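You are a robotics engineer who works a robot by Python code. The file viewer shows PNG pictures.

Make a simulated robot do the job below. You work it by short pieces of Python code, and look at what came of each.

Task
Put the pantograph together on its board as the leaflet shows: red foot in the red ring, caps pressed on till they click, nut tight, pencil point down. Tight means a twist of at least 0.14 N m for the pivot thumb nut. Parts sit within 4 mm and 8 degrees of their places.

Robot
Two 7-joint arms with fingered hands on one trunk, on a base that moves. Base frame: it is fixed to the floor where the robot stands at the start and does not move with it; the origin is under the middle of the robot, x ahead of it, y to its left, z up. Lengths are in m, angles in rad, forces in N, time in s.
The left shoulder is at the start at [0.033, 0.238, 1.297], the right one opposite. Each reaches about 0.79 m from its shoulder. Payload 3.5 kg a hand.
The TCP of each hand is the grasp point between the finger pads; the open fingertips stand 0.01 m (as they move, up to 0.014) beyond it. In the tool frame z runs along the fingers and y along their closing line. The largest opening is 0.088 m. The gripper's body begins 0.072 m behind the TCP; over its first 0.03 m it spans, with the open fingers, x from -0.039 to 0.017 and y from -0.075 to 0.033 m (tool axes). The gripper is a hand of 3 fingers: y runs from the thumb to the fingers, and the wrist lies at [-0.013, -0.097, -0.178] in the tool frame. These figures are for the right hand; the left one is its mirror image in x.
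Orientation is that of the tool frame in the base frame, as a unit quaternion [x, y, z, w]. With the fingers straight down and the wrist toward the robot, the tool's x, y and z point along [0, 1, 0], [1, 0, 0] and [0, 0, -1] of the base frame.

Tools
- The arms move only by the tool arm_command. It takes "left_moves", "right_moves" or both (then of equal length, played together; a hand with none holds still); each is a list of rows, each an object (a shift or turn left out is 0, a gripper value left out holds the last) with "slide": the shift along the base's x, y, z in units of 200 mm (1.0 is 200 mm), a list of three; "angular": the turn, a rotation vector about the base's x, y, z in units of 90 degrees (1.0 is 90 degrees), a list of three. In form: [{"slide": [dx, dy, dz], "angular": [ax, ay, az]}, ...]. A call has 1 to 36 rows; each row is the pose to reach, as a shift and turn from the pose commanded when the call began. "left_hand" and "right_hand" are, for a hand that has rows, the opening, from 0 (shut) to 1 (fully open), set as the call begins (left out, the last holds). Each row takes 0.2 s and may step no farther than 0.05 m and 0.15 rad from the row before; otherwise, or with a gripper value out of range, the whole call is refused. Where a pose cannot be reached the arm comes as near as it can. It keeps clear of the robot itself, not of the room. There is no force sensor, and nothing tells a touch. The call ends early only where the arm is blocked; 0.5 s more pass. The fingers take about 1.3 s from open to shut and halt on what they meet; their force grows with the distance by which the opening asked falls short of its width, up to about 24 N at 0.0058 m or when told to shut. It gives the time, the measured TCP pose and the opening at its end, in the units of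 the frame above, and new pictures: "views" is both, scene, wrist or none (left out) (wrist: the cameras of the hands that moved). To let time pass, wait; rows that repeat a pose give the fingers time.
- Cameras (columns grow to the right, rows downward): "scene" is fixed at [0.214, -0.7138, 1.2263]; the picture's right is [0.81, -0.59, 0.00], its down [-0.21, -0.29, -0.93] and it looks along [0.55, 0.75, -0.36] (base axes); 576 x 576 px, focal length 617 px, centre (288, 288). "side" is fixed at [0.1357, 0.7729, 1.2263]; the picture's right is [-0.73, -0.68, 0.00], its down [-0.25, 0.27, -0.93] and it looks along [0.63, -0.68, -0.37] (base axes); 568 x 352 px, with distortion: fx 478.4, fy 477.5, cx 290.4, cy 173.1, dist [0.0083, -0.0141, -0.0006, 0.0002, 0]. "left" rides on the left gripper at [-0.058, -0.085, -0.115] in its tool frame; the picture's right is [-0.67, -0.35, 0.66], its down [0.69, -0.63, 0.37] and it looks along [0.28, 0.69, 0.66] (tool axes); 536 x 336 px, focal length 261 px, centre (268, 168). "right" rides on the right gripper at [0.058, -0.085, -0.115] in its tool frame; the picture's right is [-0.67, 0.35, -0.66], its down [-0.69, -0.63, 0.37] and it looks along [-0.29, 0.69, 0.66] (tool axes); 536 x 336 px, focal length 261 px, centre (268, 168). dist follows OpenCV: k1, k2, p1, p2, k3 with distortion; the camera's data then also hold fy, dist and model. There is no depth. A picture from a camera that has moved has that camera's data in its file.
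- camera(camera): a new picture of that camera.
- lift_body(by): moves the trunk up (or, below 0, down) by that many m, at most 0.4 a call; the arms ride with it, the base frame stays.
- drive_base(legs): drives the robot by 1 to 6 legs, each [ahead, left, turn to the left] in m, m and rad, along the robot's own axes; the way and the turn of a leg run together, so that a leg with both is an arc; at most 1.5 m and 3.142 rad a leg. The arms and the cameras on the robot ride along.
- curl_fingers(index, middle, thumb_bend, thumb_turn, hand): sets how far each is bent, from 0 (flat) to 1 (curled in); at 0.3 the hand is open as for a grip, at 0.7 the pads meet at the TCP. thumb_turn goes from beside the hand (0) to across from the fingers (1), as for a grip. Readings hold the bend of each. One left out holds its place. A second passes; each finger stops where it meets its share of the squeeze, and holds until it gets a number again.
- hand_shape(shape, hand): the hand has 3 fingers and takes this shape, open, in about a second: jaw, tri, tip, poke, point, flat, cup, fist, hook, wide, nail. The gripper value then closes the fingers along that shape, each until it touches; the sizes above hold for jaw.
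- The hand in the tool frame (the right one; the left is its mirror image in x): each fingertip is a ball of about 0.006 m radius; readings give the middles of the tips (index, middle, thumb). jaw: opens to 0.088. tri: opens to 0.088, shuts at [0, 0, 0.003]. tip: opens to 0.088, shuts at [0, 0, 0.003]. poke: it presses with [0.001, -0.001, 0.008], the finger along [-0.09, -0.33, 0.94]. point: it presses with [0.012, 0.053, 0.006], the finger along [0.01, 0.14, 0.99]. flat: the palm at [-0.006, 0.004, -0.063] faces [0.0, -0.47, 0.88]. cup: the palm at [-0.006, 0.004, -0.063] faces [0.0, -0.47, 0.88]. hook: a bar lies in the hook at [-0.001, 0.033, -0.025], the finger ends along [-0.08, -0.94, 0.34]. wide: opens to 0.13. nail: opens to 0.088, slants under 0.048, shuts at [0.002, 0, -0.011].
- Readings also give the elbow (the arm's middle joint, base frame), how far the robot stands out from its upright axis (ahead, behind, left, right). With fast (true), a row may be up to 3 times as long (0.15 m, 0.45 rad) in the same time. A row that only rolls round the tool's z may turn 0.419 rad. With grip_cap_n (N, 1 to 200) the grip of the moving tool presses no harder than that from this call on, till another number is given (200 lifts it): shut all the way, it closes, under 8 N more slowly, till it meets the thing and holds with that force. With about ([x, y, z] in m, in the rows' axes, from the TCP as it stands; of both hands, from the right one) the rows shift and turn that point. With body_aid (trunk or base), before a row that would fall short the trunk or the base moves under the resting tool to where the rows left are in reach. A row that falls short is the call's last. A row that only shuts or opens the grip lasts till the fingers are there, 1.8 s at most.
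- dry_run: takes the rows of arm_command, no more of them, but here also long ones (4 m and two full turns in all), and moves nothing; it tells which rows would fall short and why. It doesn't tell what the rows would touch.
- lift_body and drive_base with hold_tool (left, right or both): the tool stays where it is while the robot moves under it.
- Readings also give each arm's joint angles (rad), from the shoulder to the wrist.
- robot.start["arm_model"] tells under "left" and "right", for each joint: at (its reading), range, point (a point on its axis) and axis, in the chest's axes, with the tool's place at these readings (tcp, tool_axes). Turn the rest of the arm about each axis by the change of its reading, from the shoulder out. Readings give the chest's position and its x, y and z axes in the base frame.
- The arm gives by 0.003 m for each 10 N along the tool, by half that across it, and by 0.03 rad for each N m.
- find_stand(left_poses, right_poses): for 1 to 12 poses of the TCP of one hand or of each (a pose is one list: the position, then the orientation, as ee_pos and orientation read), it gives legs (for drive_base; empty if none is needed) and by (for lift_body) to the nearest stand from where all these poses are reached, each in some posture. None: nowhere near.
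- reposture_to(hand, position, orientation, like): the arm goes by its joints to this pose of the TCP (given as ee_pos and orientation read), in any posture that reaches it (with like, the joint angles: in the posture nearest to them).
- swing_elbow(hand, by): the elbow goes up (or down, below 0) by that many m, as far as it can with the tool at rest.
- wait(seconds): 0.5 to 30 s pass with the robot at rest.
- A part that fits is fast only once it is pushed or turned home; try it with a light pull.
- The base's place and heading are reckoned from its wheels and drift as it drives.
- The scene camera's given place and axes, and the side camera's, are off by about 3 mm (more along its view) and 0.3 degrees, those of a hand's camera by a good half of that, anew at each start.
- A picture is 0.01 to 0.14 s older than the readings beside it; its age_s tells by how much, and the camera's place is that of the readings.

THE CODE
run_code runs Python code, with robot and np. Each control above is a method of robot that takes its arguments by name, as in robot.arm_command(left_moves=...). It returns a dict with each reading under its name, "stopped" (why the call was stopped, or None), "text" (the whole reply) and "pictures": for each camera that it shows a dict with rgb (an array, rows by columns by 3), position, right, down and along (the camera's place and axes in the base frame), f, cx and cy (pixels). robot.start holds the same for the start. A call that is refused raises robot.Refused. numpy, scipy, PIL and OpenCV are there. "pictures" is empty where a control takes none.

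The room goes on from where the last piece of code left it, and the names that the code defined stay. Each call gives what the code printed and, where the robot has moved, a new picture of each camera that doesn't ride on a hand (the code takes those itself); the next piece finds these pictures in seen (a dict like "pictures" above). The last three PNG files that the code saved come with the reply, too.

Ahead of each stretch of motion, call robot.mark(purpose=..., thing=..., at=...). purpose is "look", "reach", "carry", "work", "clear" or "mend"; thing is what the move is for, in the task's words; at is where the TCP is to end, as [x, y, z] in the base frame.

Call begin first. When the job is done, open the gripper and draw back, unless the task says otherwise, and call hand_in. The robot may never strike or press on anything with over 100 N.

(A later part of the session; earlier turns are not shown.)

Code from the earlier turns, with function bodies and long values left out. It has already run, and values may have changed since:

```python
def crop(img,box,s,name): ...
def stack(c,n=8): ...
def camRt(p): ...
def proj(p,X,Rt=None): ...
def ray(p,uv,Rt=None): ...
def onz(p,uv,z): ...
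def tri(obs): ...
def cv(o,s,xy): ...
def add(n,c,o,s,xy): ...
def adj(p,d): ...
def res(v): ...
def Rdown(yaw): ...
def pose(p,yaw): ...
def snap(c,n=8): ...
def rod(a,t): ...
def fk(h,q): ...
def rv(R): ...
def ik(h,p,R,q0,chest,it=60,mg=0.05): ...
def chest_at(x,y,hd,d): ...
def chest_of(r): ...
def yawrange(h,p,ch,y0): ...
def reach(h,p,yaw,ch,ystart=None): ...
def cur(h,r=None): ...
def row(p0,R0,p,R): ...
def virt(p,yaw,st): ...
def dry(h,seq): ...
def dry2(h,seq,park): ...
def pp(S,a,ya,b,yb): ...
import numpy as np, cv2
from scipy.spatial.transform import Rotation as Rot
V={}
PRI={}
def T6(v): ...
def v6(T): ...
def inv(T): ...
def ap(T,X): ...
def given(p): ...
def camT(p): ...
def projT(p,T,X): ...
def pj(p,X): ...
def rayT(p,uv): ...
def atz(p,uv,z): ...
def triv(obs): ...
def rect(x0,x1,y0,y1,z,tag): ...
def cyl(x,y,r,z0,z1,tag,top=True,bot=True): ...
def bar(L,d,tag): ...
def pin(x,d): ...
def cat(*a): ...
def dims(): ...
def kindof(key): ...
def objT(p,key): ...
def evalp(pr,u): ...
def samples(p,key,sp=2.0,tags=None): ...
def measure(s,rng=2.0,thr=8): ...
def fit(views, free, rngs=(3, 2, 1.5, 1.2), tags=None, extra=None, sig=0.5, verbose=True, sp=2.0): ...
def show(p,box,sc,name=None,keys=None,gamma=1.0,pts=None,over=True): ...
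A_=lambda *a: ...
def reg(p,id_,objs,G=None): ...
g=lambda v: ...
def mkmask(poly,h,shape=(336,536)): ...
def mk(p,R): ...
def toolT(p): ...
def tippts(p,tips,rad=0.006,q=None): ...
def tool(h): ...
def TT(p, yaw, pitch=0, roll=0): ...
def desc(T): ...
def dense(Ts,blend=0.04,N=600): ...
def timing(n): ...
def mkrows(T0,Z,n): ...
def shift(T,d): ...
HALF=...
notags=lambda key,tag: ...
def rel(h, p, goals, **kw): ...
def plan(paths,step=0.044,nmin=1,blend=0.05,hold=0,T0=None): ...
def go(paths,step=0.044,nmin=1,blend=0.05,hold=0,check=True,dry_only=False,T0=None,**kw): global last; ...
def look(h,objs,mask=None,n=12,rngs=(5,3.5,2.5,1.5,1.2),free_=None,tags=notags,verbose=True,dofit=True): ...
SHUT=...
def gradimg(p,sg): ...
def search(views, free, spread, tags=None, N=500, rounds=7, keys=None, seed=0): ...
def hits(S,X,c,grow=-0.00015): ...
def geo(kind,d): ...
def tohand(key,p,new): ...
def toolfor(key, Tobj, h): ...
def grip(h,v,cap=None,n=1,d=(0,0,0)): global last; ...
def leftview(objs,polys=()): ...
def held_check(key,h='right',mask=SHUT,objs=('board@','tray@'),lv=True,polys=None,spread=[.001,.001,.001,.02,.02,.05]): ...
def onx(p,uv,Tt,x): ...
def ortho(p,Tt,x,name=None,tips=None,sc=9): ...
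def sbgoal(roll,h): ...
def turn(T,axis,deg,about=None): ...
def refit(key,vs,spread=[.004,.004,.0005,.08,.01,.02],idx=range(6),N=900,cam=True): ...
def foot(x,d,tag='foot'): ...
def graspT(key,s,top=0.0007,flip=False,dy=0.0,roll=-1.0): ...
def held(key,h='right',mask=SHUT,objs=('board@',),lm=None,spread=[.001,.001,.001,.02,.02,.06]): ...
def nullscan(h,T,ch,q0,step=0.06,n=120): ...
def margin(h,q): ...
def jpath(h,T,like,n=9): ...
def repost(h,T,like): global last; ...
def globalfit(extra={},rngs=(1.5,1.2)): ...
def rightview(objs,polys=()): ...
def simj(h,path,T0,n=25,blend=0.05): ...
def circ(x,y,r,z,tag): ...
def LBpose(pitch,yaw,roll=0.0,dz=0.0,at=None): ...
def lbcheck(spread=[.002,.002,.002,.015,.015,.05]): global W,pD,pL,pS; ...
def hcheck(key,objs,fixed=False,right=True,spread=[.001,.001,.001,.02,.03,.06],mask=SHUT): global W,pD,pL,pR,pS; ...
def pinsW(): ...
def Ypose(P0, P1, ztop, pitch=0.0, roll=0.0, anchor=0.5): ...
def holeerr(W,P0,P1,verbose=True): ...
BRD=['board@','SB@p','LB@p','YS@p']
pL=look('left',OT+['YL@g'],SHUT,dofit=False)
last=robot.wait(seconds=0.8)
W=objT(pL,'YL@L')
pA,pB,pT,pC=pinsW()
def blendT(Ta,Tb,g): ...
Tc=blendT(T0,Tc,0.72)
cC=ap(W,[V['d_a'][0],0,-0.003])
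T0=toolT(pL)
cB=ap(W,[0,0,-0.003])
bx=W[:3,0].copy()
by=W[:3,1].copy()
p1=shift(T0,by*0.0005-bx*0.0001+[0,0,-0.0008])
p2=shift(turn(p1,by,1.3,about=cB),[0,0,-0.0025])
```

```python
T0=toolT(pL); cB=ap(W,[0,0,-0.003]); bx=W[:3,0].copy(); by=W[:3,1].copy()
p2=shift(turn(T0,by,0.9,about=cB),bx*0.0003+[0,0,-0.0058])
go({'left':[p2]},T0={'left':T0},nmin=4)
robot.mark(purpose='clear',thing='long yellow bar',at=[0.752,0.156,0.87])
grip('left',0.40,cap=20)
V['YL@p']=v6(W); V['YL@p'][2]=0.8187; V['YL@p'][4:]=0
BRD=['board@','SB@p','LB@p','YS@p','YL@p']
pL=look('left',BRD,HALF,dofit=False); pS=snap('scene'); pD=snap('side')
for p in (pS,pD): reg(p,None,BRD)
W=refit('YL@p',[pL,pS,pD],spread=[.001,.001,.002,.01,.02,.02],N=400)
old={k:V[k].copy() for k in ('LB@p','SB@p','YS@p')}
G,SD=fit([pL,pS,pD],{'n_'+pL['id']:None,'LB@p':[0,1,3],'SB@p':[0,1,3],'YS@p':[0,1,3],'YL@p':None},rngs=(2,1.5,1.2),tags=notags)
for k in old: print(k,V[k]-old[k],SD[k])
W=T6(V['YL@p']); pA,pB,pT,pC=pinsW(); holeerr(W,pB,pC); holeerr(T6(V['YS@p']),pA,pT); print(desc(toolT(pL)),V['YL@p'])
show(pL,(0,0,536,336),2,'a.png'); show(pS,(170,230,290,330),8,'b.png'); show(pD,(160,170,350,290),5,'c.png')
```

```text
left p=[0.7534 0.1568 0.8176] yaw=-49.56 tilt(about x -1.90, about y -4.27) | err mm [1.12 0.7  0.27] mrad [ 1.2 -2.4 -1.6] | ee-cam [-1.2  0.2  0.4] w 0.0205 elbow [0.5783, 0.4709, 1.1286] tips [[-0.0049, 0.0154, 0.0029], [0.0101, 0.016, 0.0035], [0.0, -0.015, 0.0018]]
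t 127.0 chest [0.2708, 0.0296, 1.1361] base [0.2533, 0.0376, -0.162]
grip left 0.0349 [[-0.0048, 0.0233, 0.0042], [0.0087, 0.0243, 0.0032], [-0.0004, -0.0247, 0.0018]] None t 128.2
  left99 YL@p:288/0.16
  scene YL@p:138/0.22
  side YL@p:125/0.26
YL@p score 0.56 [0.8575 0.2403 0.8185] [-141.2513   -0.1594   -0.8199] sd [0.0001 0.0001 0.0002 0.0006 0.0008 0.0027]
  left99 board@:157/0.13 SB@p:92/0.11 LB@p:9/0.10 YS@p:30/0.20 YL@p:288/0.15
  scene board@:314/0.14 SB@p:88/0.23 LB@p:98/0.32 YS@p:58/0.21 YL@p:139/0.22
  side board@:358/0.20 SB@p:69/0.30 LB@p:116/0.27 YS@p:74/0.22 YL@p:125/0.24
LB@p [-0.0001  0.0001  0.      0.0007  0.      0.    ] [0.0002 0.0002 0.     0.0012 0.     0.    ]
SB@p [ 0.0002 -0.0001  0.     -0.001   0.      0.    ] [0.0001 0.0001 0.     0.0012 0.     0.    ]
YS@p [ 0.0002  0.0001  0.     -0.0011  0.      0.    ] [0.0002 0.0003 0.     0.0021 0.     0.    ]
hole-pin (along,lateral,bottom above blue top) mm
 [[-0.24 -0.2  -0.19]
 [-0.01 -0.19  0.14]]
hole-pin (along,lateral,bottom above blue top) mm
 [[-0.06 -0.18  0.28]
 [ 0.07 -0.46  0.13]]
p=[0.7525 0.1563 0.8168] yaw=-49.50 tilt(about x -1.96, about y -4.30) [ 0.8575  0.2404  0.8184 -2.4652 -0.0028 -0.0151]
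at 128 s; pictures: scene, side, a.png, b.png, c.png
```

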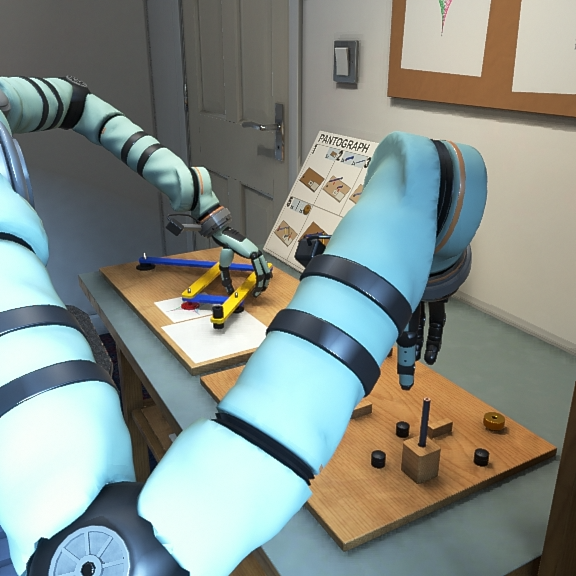

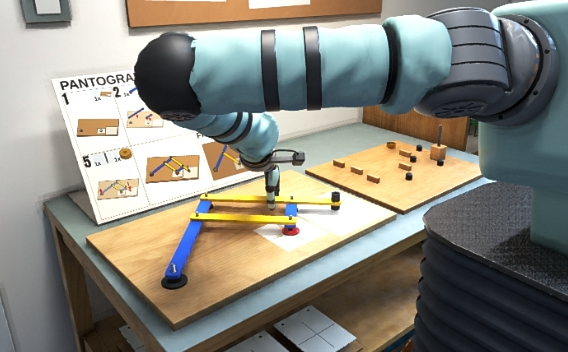

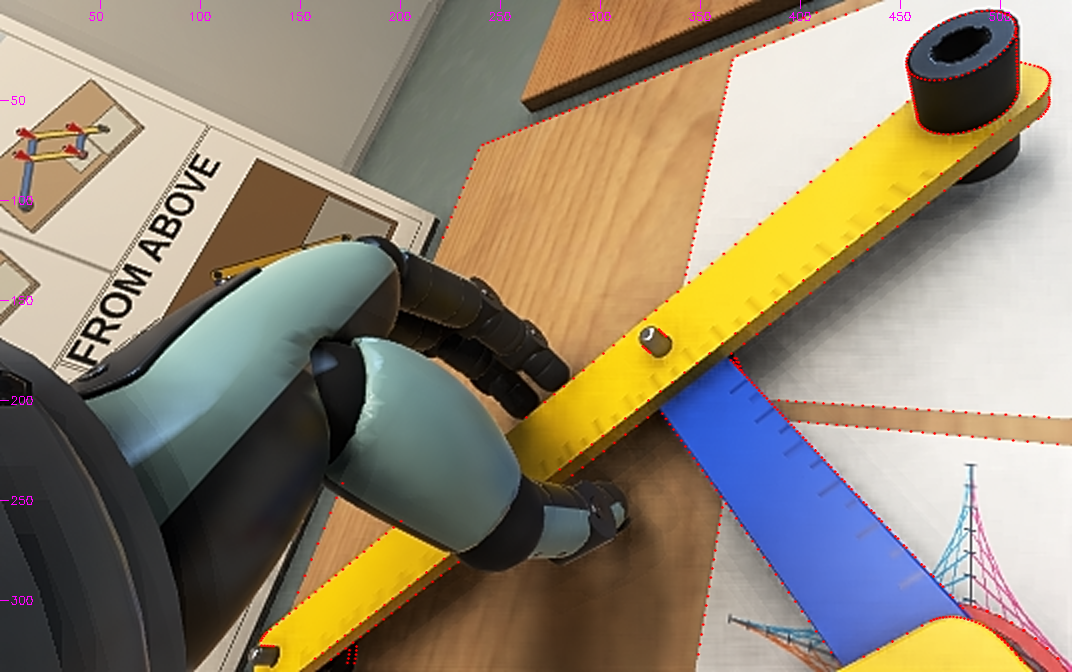

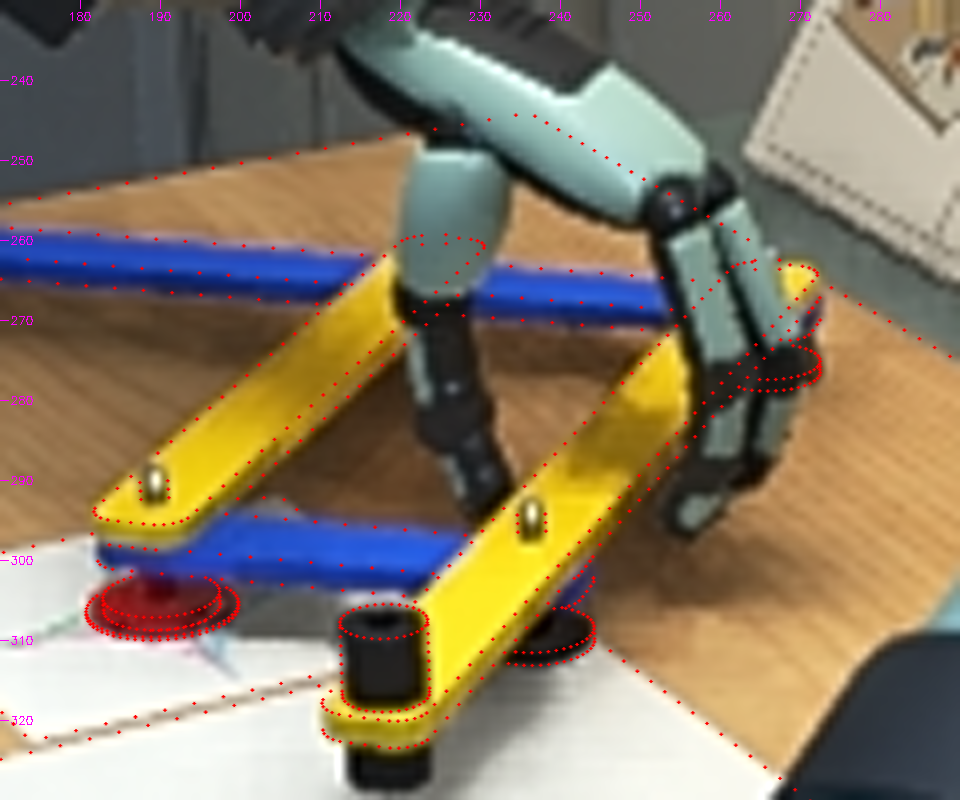

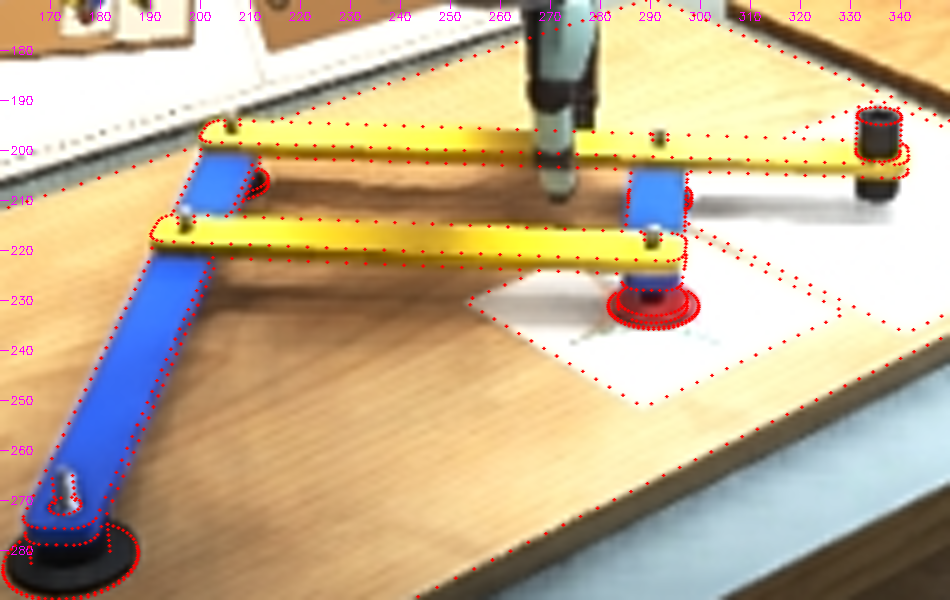

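```python
V['YL@p'][2]=0.8187; V['YL@p'][4:]=0; V['YL@p'][:2]-=[0.0001,0.0001]
TRAY=['board@','tray@','cap0@t','cap1@t','cap2@t','cap3@t','nut@t','pen@t']
pR=look('right',TRAY,HALF)
show(pR,(0,0,300,300),3.4,'a.png')
def tryp(h,seq):
    T0=tool(h); p0,R0=T0[:3,3],T0[:3,:3]
    mv=[{'slide':[float(v) for v in (T[:3,3]-p0)/0.2],'angular':[float(v) for v in rv(T[:3,:3]@R0.T)/(np.pi/2)]} for T in seq]
    try: return robot.dry_run(**{h+'_moves':mv})['text'].split('\n')[0][:200]
    except robot.Refused as e: return 'REFUSED '+str(e)
for k in (0,1,2):
    c=V['cap%d@t'%k][:3]
    for y in (-20,-35,-50): print('left cap',k,y,tryp('left',[TT([0.74,0.1,0.88],-40),TT([c[0],c[1],0.87],y),TT([c[0],c[1],0.80],y)]))
for nm,P in (('T',pT),('C',pC),('P',ap(T6(V['YL@p']),[0.2592,0,0]))):
    for y in (20,40,60): print('right',nm,y,tryp('right',[TT([0.66,-0.2,0.92],30),TT([P[0],P[1],0.9],y),TT([P[0],P[1],0.82],y)]))
```

```text
right100 board@:10/0.10 tray@:127/0.10 cap0@t:48/0.15 cap1@t:49/0.12 cap2@t:52/0.11 cap3@t:48/0.16 pen@t:48/0.21
right100 n [ 0.0003 -0.0011  0.001   0.0014  0.0001  0.0007] sd [0.0003 0.0002 0.0001 0.0006 0.0008 0.0006] p=[ 0.6008 -0.3834  0.9561] yaw=30.17 tilt(about x 0.13, about y 0.24)
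left cap 0 -20 every row is in reach
left cap 0 -35 every row is in reach
left cap 0 -50 every row is in reach
left cap 1 -20 left hand would fall short: row 2, 3 (row 2: the arm would meet the robot's body; short by 0.008 m and 0.0 rad; the last pose is in reach with the trunk moved by -0.1 m; with body_aid the robot looks 
left cap 1 -35 every row is in reach
left cap 1 -50 every row is in reach
left cap 2 -20 left hand would fall short: row 2, 3 (row 2: the arm would meet the robot's body; short by 0.035 m and 0.035 rad; no clear posture reaches the last pose from here; it does with the base 0.0 m ahead an
left cap 2 -35 left hand would fall short: row 2, 3 (row 2: the arm would meet the robot's body; short by 0.012 m and 0.0 rad; no clear posture reaches the last pose from here; it does with the base -0.071 m ahead a
left cap 2 -50 left hand would fall short: row 3 (row 3: the arm would meet the robot's body; short by 0.023 m and 0.0 rad; the last pose is in reach with the trunk moved by -0.05 m; with body_aid the robot looks fo
right T 20 right hand would fall short: row 2 (row 2: the arm would meet the other arm; short by 0.011 m and 0.0 rad; another posture of the arm reaches the last pose; with body_aid the robot looks for a place f
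right T 40 right hand would fall short: row 2 (row 2: the arm would meet the other arm; short by 0.013 m and 0.0 rad; another posture of the arm reaches the last pose; with body_aid the robot looks for a place f
right T 60 right hand would fall short: row 2 (row 2: the arm would meet the other arm; short by 0.019 m and 0.017 rad; another posture of the arm reaches the last pose; with body_aid the robot looks for a place
right C 20 every row is in reach
right C 40 every row is in reach
right C 60 every row is in reach
right P 20 every row is in reach
right P 40 every row is in reach
right P 60 every row is in reach
at 128 s; pictures: scene, side, a.png
```

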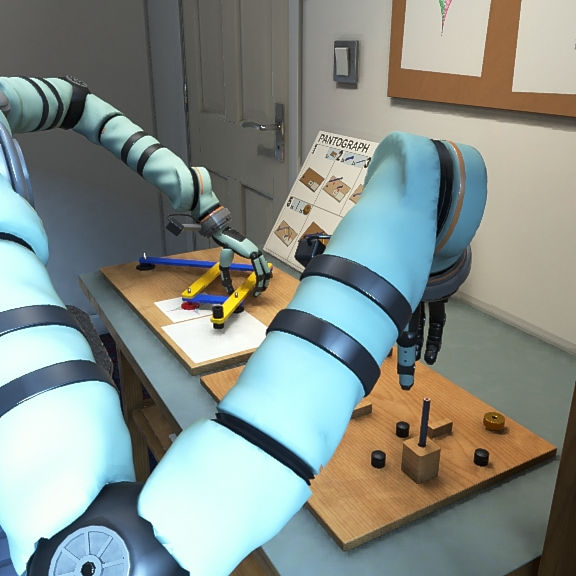

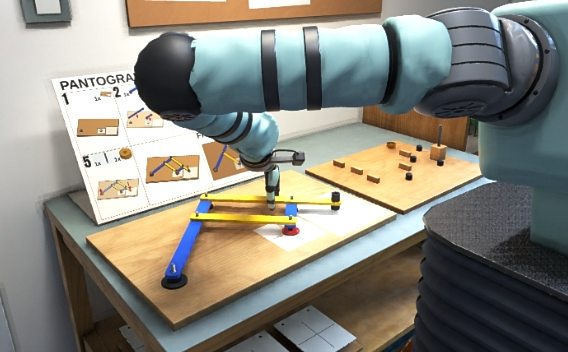

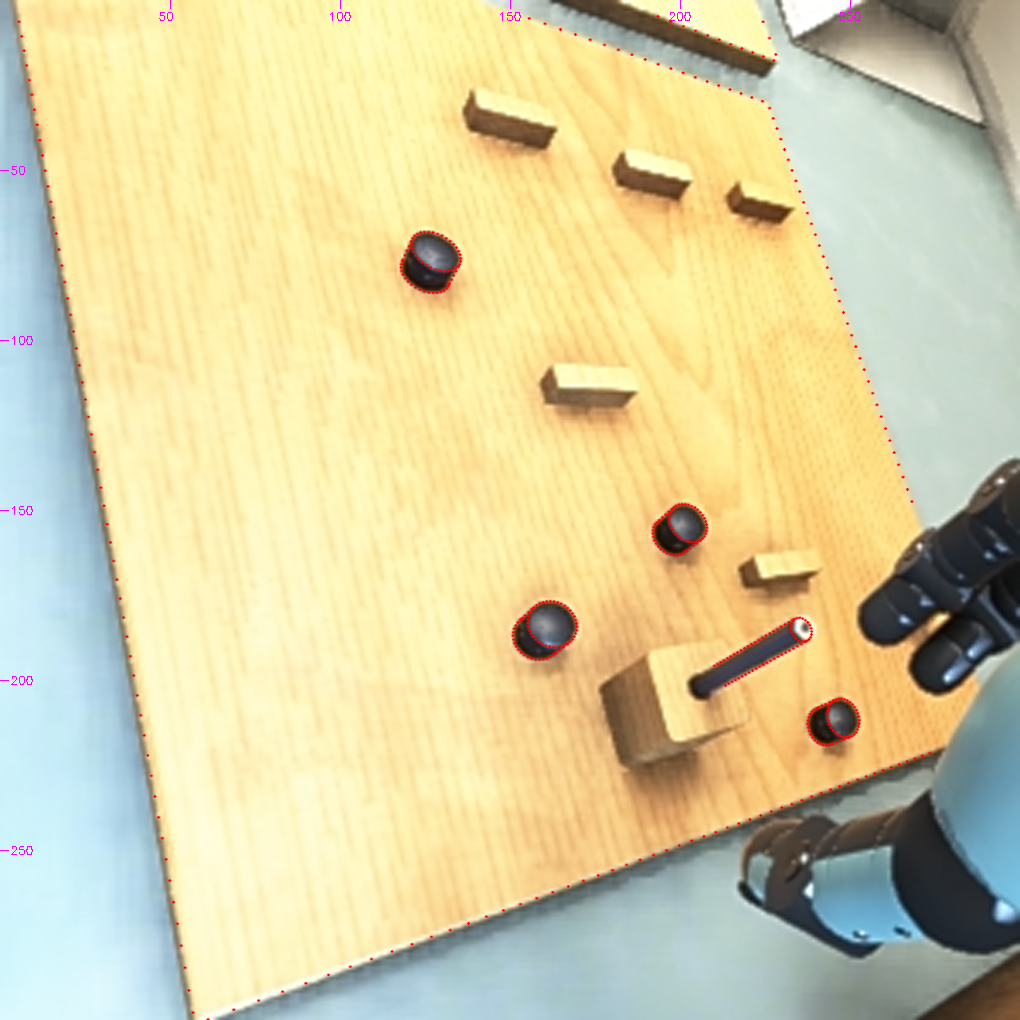

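```python
for nm,uvs in dict(r1=[(139,26),(163.5,37)],r2=[(184,44),(203,53)],r3=[(217,53.5),(233,61)],r4=[(163.5,107),(187.5,114)],r5=[(221,164),(241,168)]).items():
    print(nm,[np.round(atz(pR,u,0.8044)[:2],3).tolist() for u in uvs])
pS=snap('scene'); reg(pS,None,TRAY)
print('pencil at block top',triv([(pR,(206,202)),(pS,(422,445))]))
zb=triv([(pR,(206,202)),(pS,(422,445))])[2]
print([np.round(atz(pS,u,zb),4).tolist() for u in [(402.5,442),(421,457),(441.5,448)]])
print([np.round(atz(pR,u,zb),4).tolist() for u in [(191,191),(197.5,218.5),(220,212)]])
```

```text
r1 [[0.677, -0.108], [0.707, -0.119]]
r2 [[0.736, -0.125], [0.764, -0.136]]
r3 [[0.793, -0.133], [0.823, -0.143]]
r4 [[0.665, -0.226], [0.694, -0.237]]
r5 [[0.712, -0.312], [0.742, -0.324]]
pencil at block top [ 0.6556 -0.3544  0.8263]
[[0.6428, -0.3384, 0.8263], [0.6394, -0.368, 0.8263], [0.6684, -0.3703, 0.8263]]
[[0.6438, -0.3381, 0.8263], [0.6389, -0.3674, 0.8263], [0.6671, -0.3701, 0.8263]]
at 128 s; pictures: none, as the robot has not moved
```

```python
def capgrasp(c,yaw,h,z=0.8013,pitch=0.0,roll=-2.0,off=(0.0015,0.0003),depth=0.0028):
    T=TT([0,0,0],yaw,pitch,roll); ox=off[0] if h=='left' else -off[0]
    T[:3,3]=np.array([c[0],c[1],z-depth])-T[:3,:3]@np.array([ox,off[1],depth]); return T
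gC=capgrasp(V['cap0@t'],-35,'left'); print(desc(gC))
T0=toolT(pL)
robot.mark(purpose='reach',thing='cap',at=[float(v) for v in gC[:3,3]])
path=[shift(T0,[0,0,0.05]),TT([0.70,-0.03,0.88],-40),shift(gC,[0.005,0.015,0.05]),shift(gC,[0,0,0.024])]
go({'left':path},T0={'left':T0})
print(last['left_joint angles'],[l for l in last['text'].split('\n') if 'reach' in l])
pL=look('left',TRAY,HALF)
show(pL,(0,0,536,336),2,'a.png',pts=tippts(pL,last['left_fingertips']))
```

```text
p=[ 0.6383 -0.1825  0.8013] yaw=-35.00 tilt(about x -2.00, about y -0.00)
left p=[ 0.6405 -0.1844  0.8226] yaw=-35.17 tilt(about x -1.87, about y 0.03) | err mm [ 2.24 -1.97 -2.73] mrad [ 1.7  1.6 -2.9] | ee-cam [-1.6  0.6  0.9] w 0.0349 elbow [0.6429, 0.1536, 1.0662] tips [[-0.0048, 0.0233, 0.0042], [0.0087, 0.0243, 0.0032], [-0.0004, -0.0247, 0.0018]]
t 131.6 chest [0.2704, 0.0287, 1.1381] base [0.2533, 0.0376, -0.162]
[1.503, 0.19, -1.527, 1.655, 1.04, -1.515, 1.972] []
  left101 board@:4/0.36 tray@:49/0.18 cap0@t:75/0.21 cap1@t:77/0.15 cap2@t:81/0.29 cap3@t:59/0.13 nut@t:85/0.17
left101 n [ 0.0001  0.0013 -0.0014 -0.0011 -0.001  -0.0008] sd [0.0001 0.0001 0.0001 0.0004 0.0006 0.0005] p=[ 0.6394 -0.1829  0.8229] yaw=-35.08 tilt(about x -1.90, about y 0.03)
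at 132 s; pictures: scene, side, a.png
```

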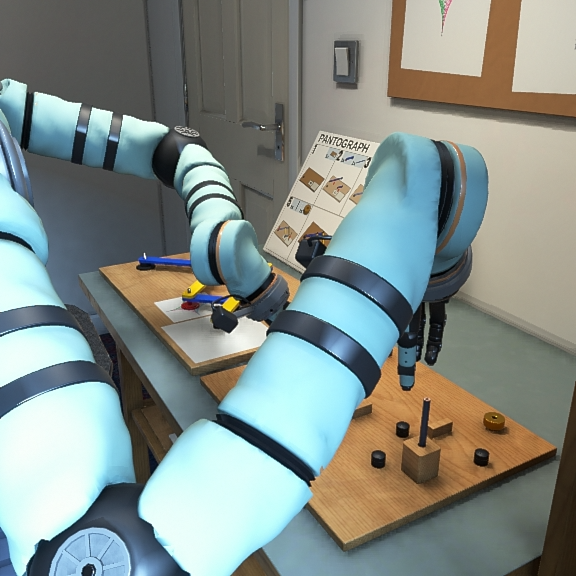

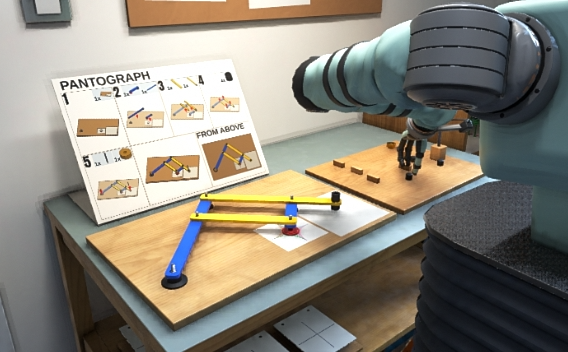

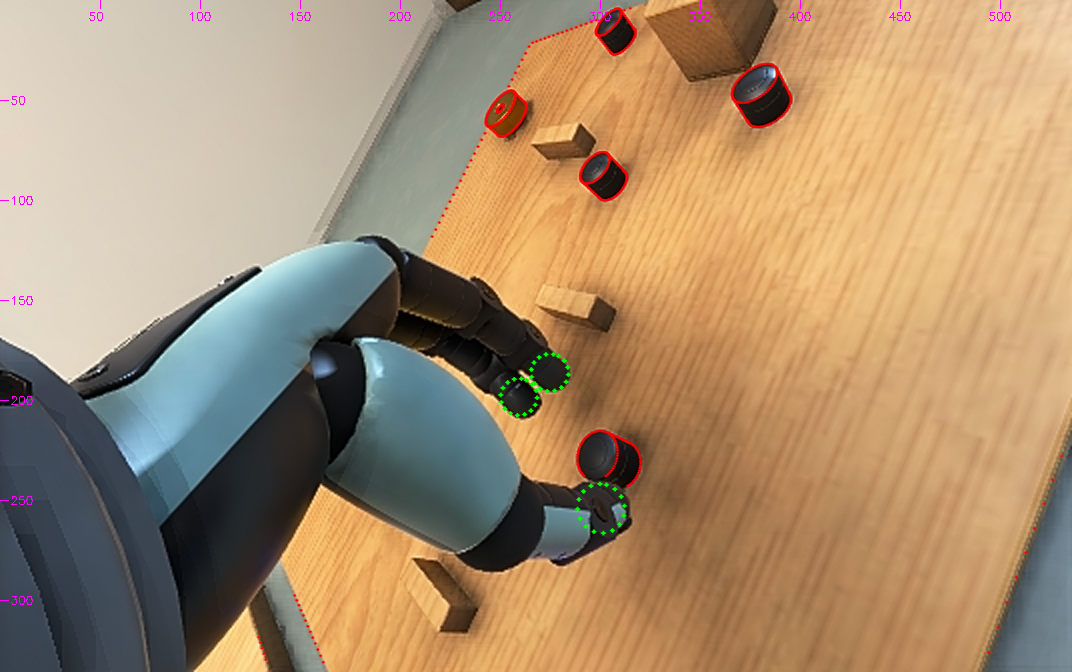

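```python
T0=toolT(pL)
Tg=gC.copy(); Tg[:2,3]=T0[:2,3]+0.75*(gC[:2,3]-T0[:2,3])
go({'left':[shift(Tg,[0,0,0.012]),shift(Tg,[0,0,-0.0005])]},T0={'left':T0},nmin=4,blend=0.004)
pL=look('left',TRAY,HALF)
print('cap in tool',ap(inv(toolT(pL)),V['cap0@t'][:3]+[0,0,0.008]))
show(pL,(220,150,360,290),7,'a.png',pts=tippts(pL,last['left_fingertips']),gamma=0.6)
```

```text
left p=[ 0.6393 -0.1829  0.8034] yaw=-35.08 tilt(about x -1.80, about y 0.02) | err mm [ 0.76 -0.31  2.66] mrad [ 2.4  2.7 -1.4] | ee-cam [-1.1  0.2 -0. ] w 0.0352 elbow [0.6379, 0.1541, 1.0506] tips [[-0.0048, 0.0233, 0.0042], [0.0087, 0.0243, 0.0032], [-0.0004, -0.0247, 0.0018]]
t 132.6 chest [0.2702, 0.0288, 1.1382] base [0.2533, 0.0376, -0.162]
  left102 tray@:39/0.16 cap0@t:111/0.27 cap1@t:82/0.16 cap2@t:89/0.29 cap3@t:15/0.19 nut@t:89/0.20
left102 n [ 0.0006  0.0014 -0.0002 -0.0002 -0.0003  0.0006] sd [0.0001 0.0001 0.0001 0.0005 0.0006 0.0005] p=[ 0.6388 -0.1819  0.8026] yaw=-35.08 tilt(about x -1.81, about y 0.01)
cap in tool [0.0008 0.0002 0.0041]
at 133 s; pictures: scene, side, a.png
```

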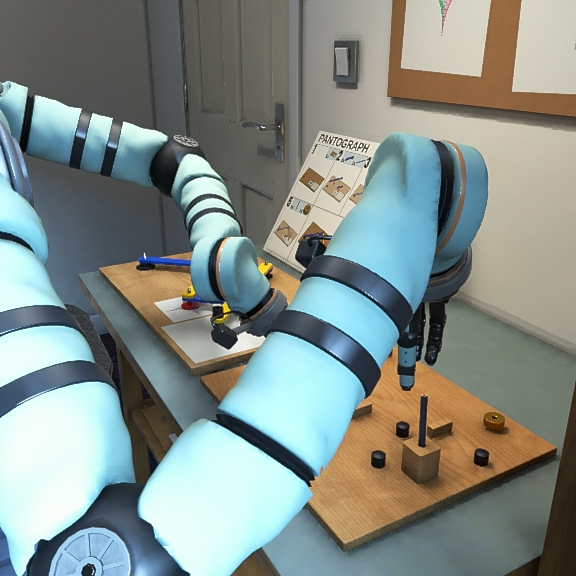

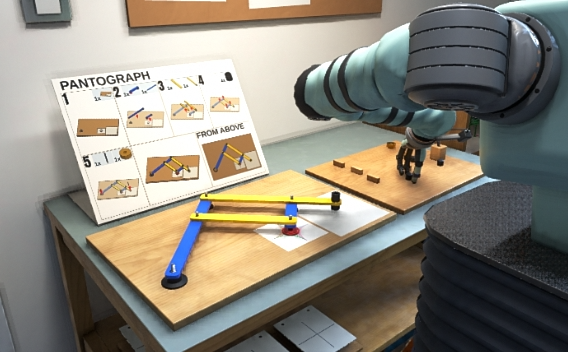

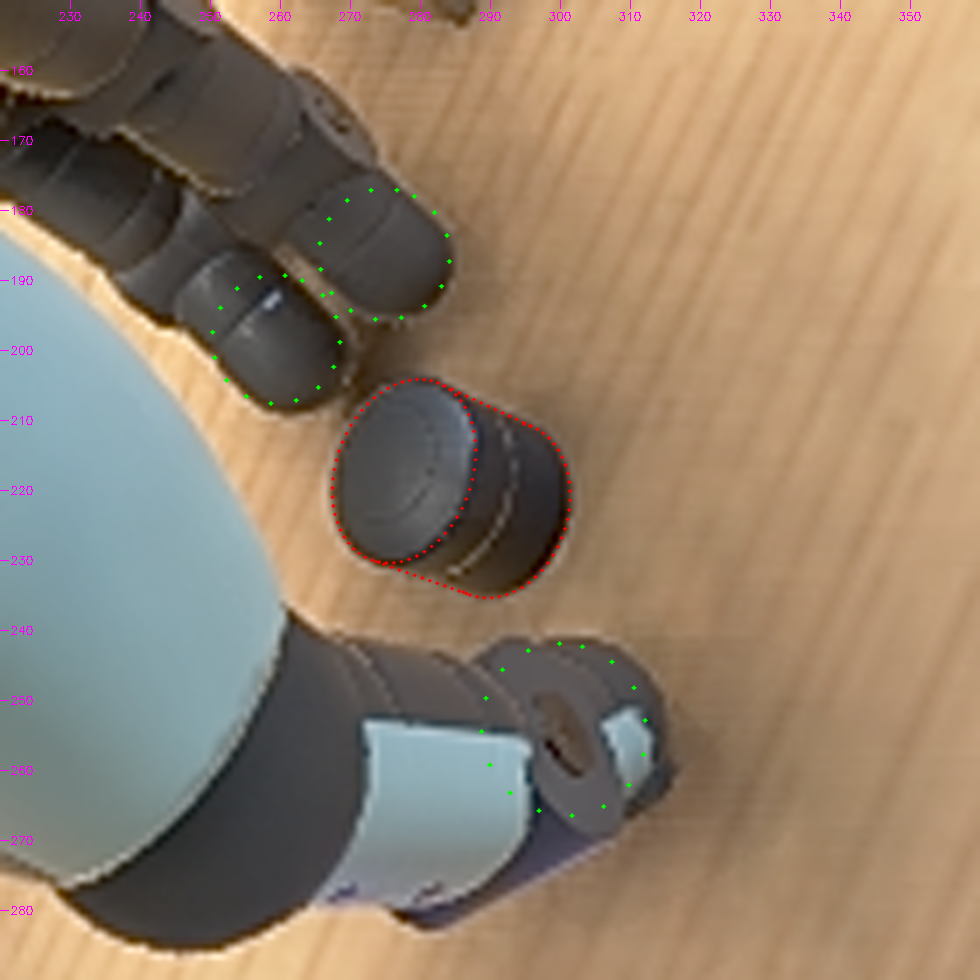

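```python
grip('left',0.105,cap=6,n=5,d=(-0.0003,-0.0004,-0.0016))
V['cap0@g']=V['cap0@t'].copy()
OT=[k for k in TRAY if k!='cap0@t']
pL=look('left',OT,SHUT)
pL['objs']=OT+['cap0@g']
pR=look('right',OT,HALF); pR['objs']=OT+['cap0@g']
print('cap in tool',ap(inv(toolT(pL)),V['cap0@t'][:3]+[0,0,0.008]))
show(pL,(220,150,360,290),7,'a.png',pts=tippts(pL,last['left_fingertips']),gamma=0.6)
show(pR,(80,30,180,120),10,'b.png',pts=tippts(pR,last['left_fingertips'],q=pL))
```

```text
grip left 0.0138 [[-0.0055, 0.011, 0.0036], [0.0092, 0.0126, 0.0026], [-0.0004, -0.011, 0.0023]] None t 134.5
  left103 tray@:39/0.11 cap1@t:82/0.17 cap2@t:89/0.27 cap3@t:15/0.22 nut@t:88/0.19
left103 n [-0.0003  0.001  -0.0008  0.0008 -0.0006  0.0012] sd [0.0002 0.0002 0.0001 0.0006 0.0008 0.0006] p=[ 0.6378 -0.1825  0.802 ] yaw=-35.02 tilt(about x -1.80, about y 0.09)
  right104 board@:10/0.09 tray@:126/0.09 cap1@t:49/0.12 cap2@t:52/0.16 cap3@t:48/0.14 pen@t:8/0.51
right104 n [-0.0008 -0.0008 -0.0004  0.0008  0.0004 -0.0015] sd [0.0004 0.0003 0.0001 0.0007 0.001  0.0006] p=[ 0.6004 -0.3838  0.9558] yaw=30.16 tilt(about x 0.09, about y 0.22)
cap in tool [0.0018 0.0007 0.0035]
at 134 s; pictures: scene, side, a.png, b.png
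```

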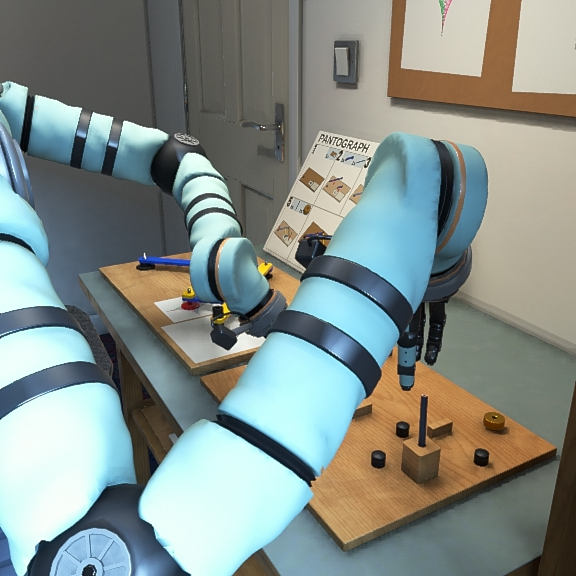

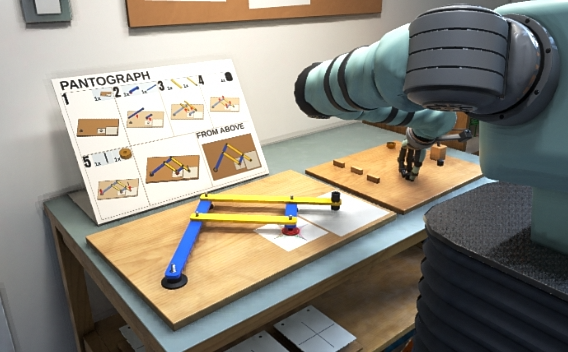

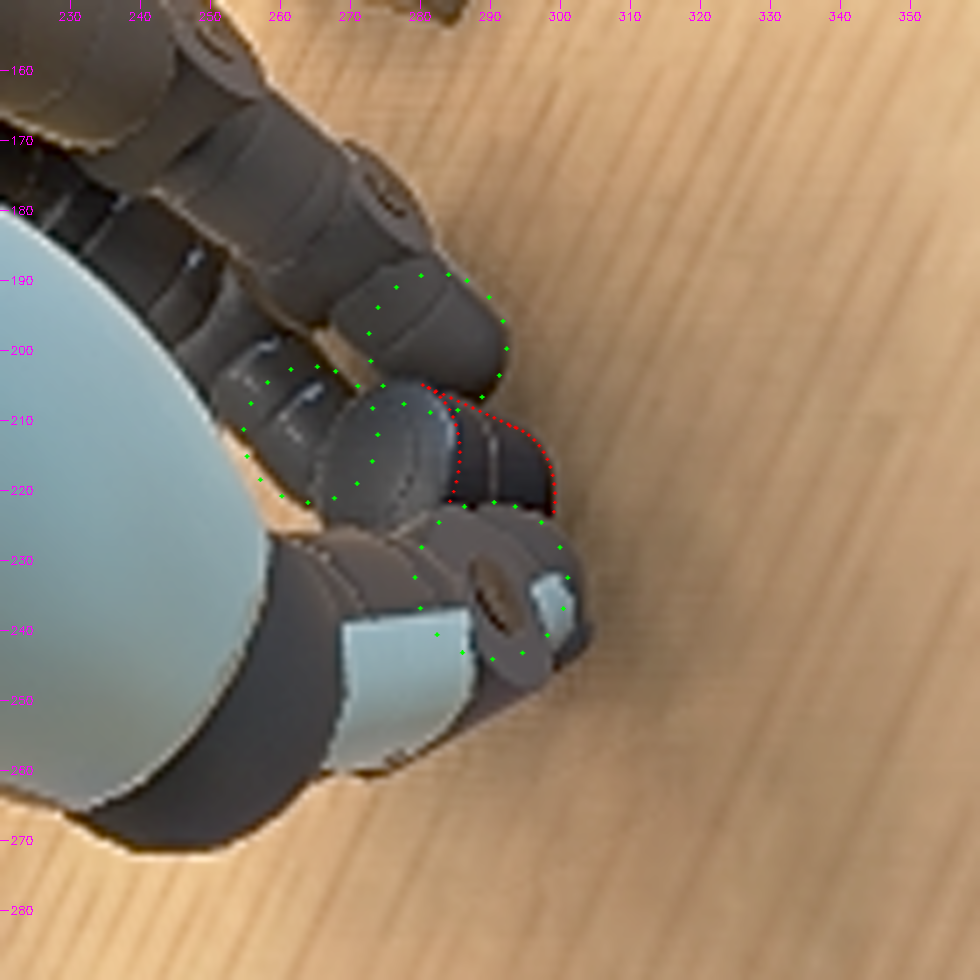

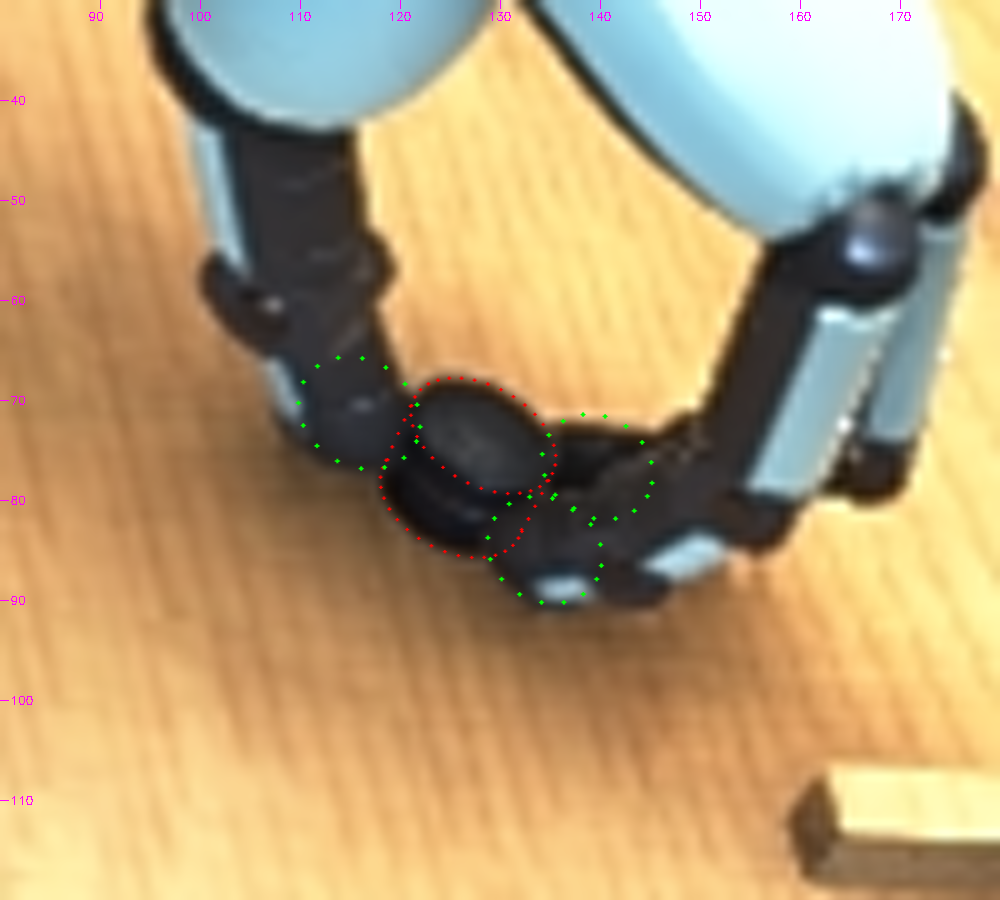

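```python
CAPL=[(0,150),(58,178),(136,122),(186,110),(206,116),(246,135),(262,158),(285,178),(295,198),(291,209),(284,205),(279,201),(268,204),(262,214),(263,225),(277,224),(282,220),(298,220),(305,229),(307,244),(299,253),(272,265),(250,275),(226,273),(170,238),(151,290),(111,336),(0,336)]
CAPM=[(536-x,y) for x,y in CAPL]
pL['mask']=mkmask(CAPM,'left')
pR['mask']|=mkmask([(90,30),(121,30),(121,74),(116,78),(90,78)],'right')|mkmask([(135,70),(180,30),(180,95),(127,95),(128,82),(134,79)],'right')
PRI['cap0@g']=(V['cap0@t'].copy(),np.array([.002,.002,.001,1,.05,.05]))
G,SD=fit([pL,pR],{'cap0@g':[0,1,2,4,5]},rngs=(2,1.5,1.2),tags=lambda k,t:k=='cap0@g'); print(V['cap0@g']-V['cap0@t'],SD)
V['cap0@g'][3]=np.radians(-35); V['cap0@g'][4:]=0
print(tohand('cap0@g',pL,'cap0@L'))
def capgoal(P,zb,yaw): return T6(np.array([P[0],P[1],zb,np.radians(yaw),0,0]))
pA,pB,pT,pC=pinsW()
Th=toolfor('cap0@L',capgoal(pB,0.8268+0.0009+0.010,-35),'left'); print(desc(Th))
T0=toolT(pL)
robot.mark(purpose='carry',thing='cap',at=[float(v) for v in Th[:3,3]-[0,0,0.018]])
path=[shift(T0,[0,0,0.05]),TT([0.745,0.02,0.885],-35),shift(Th,[-0.01,-0.02,0.028]),Th]
go({'left':path},T0={'left':T0},step=0.042)
print(last['left_joint angles'],[l for l in last['text'].split('\n') if 'reach' in l])
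pL=look('left',BRD+['cap0@L'],CAPM,tags=lambda k,t:k!='cap0@L' and t!='stud')
show(pL,(0,0,536,336),2,'a.png')
show(pL,(220,150,360,290),7,'b.png',gamma=0.6)
```

```text
left103 cap0@g:55/0.21
  right104 cap0@g:26/0.09
[-0.0001 -0.0003  0.0004  0.      0.021  -0.0195] {'cap0@g': array([0.0003, 0.0001, 0.0002, 0.    , 0.0161, 0.0132])}
[-0.0004  0.0013 -0.0098 -0.0016  0.0283 -0.0009]
p=[0.8558 0.2394 0.8488] yaw=-35.02 tilt(about x -1.80, about y 0.09)
left p=[0.8564 0.2392 0.8474] yaw=-34.65 tilt(about x -1.91, about y 0.01) | err mm [ 0.64 -0.15 -1.37] mrad [-2.2 -0.8  6.4] | ee-cam [-0.1 -0.5  3.1] w 0.0133 elbow [0.5751, 0.4734, 1.1518] tips [[-0.0055, 0.011, 0.0036], [0.0092, 0.0126, 0.0026], [-0.0008, -0.0109, 0.0015]]
t 138.6 chest [0.2713, 0.0306, 1.1347] base [0.2533, 0.0376, -0.162]
[1.335, 1.36, -1.531, 1.712, 1.44, -0.536, 0.539] []
  left105 board@:35/0.10 LB@p:48/0.09 YL@p:91/0.07
left105 n [ 0.0006 -0.0007 -0.0016  0.0001 -0.0011  0.0018] sd [0.0002 0.0002 0.0003 0.0007 0.0011 0.0011] p=[0.8551 0.2385 0.8485] yaw=-34.70 tilt(about x -2.02, about y 0.02)
at 139 s; pictures: scene, side, a.png, b.png
```

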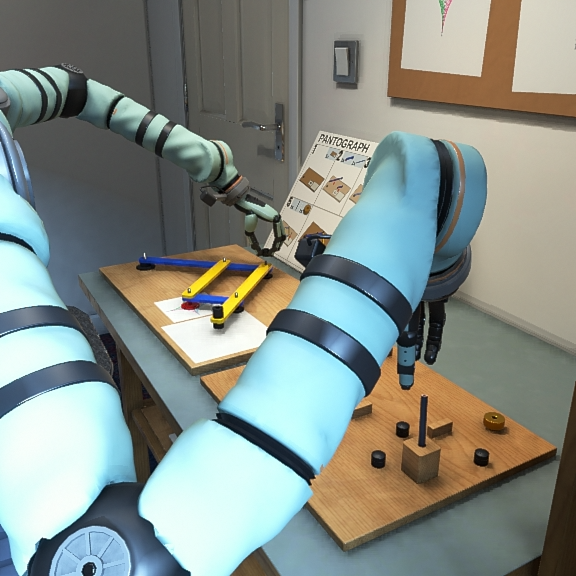

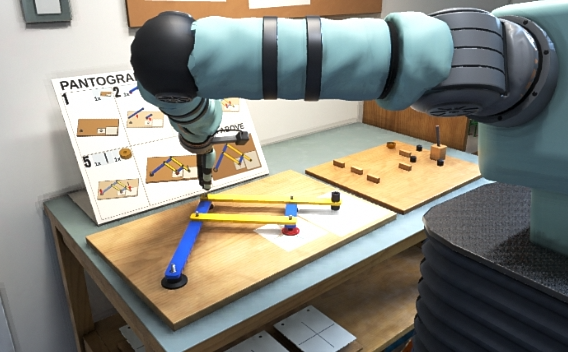

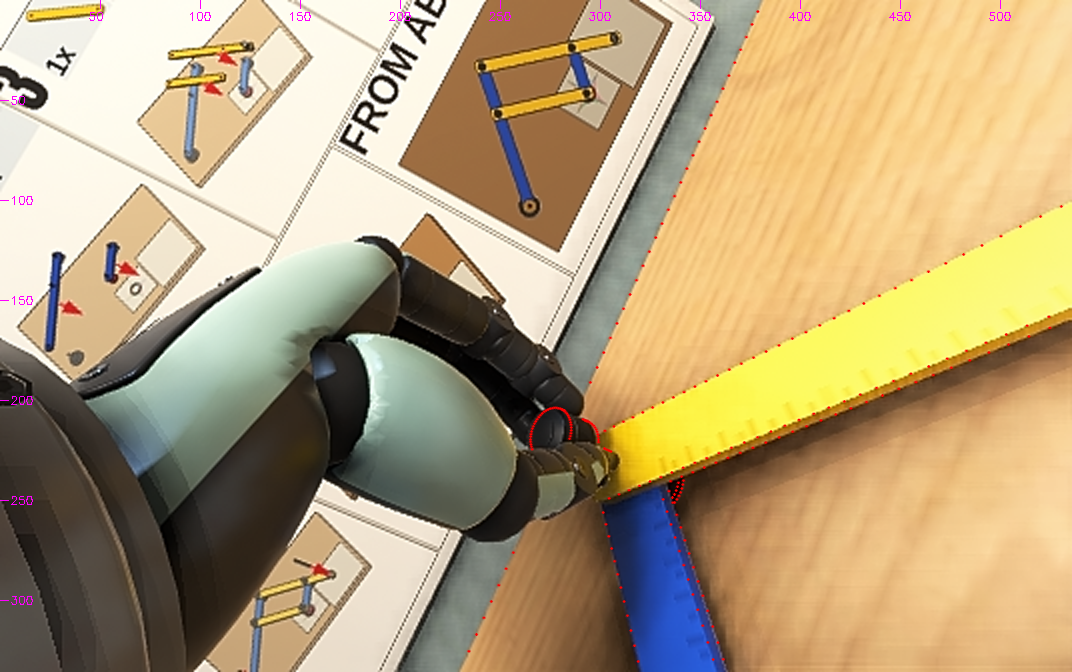

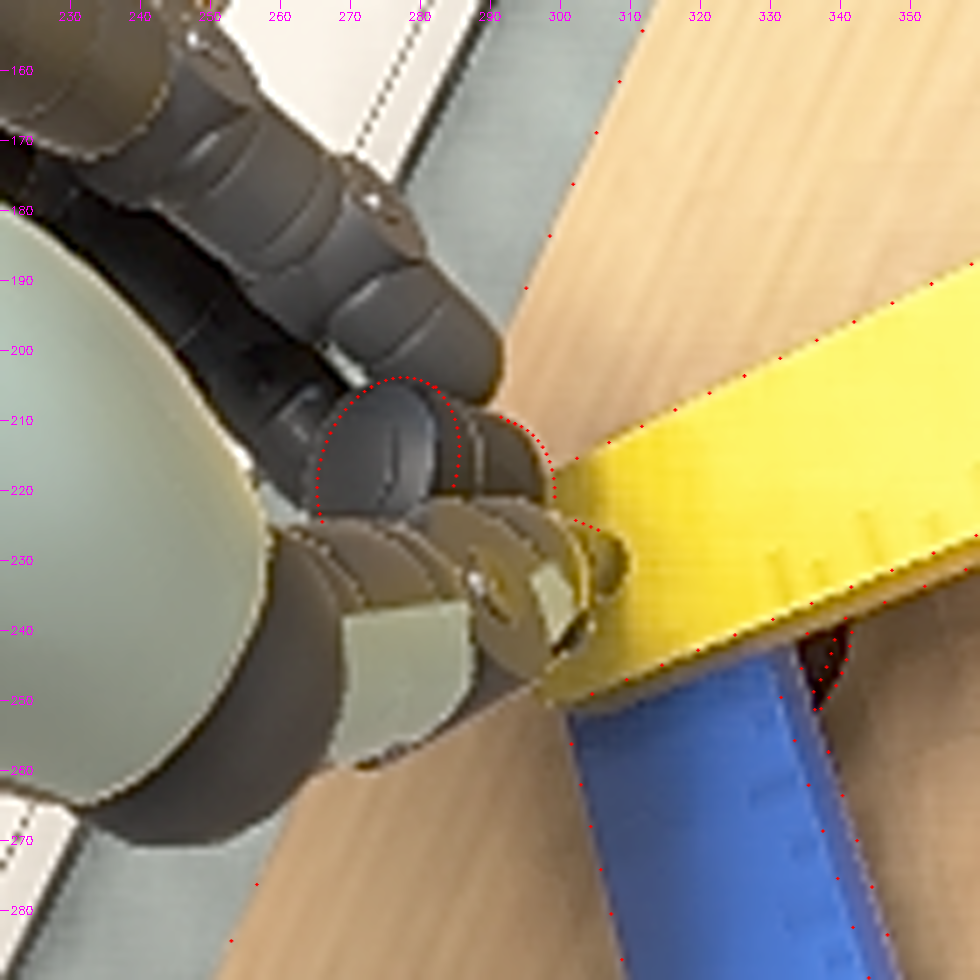

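```python
pS=snap('scene',16); pD=snap('side',16)
for p in (pS,pD): reg(p,None,BRD+['cap0@L']); p['with']={'left':pL}
c0=V['cap0@L'].copy()
def capfit(key,p,c0,sig=(.0012,.0012,.002,1,.3,.3),tries=None,verbose=True):
    # prior on the centre at grip height
    mid0=ap(T6(c0),[0,0,0.008]); best=None
    ex=lambda: list((ap(T6(V[key]),[0,0,0.008])-mid0)/np.array(sig[:3]))
    PRI[key]=(c0.copy(),np.array([1,1,1,1e-3,sig[4],sig[5]]))
    for a,b in (tries or [(0,0),(.15,0),(-.15,0),(0,.15),(0,-.15),(.1,.1),(-.1,.1),(.1,-.1),(-.1,-.1)]):
        v=c0.copy(); v[4]+=a; v[5]+=b; v[:3]+=mid0-ap(T6(v),[0,0,0.008]); V[key]=v
        G,SD=fit([p],{key:[0,1,2,4,5]},rngs=(2.5,1.8,1.2,1.0),tags=lambda k,t:k==key,extra=ex,verbose=False,sp=1.2)
        s=G[0]; sc=(s['w']*np.exp(-(s['r']/0.4)**2)).sum()-0.3*np.sum(np.square(ex()))
        if verbose: print((a,b),round(sc,1),len(s['r']),np.round(ap(T6(V[key]),[0,0,0.008])*1000,2),np.round(np.degrees(V[key][4:]),1))
        if best is None or sc>best[0]: best=(sc,V[key].copy(),SD[key])
    V[key]=best[1]; return best
print(capfit('cap0@L',pL,c0))
show(pL,(250,185,320,250),14,'a.png',gamma=0.5)
show(pS,(240,225,295,280),16,'b.png',gamma=0.5); show(pD,(185,165,230,215),18,'c.png',gamma=0.6)
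```

```text
(0, 0) 20.0 51 [-0.68  0.79 -0.31] [-10.1   5.4]
(0.15, 0) 34.3 63 [-0.18  1.72 -0.5 ] [ 3.1 -5.5]
(-0.15, 0) 20.0 51 [-0.68  0.79 -0.31] [-10.1   5.4]
(0, 0.15) 20.2 52 [-0.64  0.8  -0.34] [-10.    5.4]
(0, -0.15) 33.1 62 [-0.23  1.74 -0.48] [ 2.5 -5.7]
(0.1, 0.1) 20.1 50 [-0.54  0.81 -0.46] [-9.4  5.7]
(-0.1, 0.1) 20.2 52 [-0.65  0.8  -0.34] [-10.    5.4]
(0.1, -0.1) 33.2 62 [-0.23  1.74 -0.48] [ 2.5 -5.7]
(-0.1, -0.1) 33.1 62 [-0.23  1.74 -0.47] [ 2.5 -5.8]
(np.float64(34.34396656867465), array([-0.0006,  0.001 , -0.0084, -0.0016,  0.0542, -0.0968]), array([0.0007, 0.0004, 0.0008, 0.    , 0.0188, 0.0114]))
at 139 s; pictures: a.png, b.png, c.png
```

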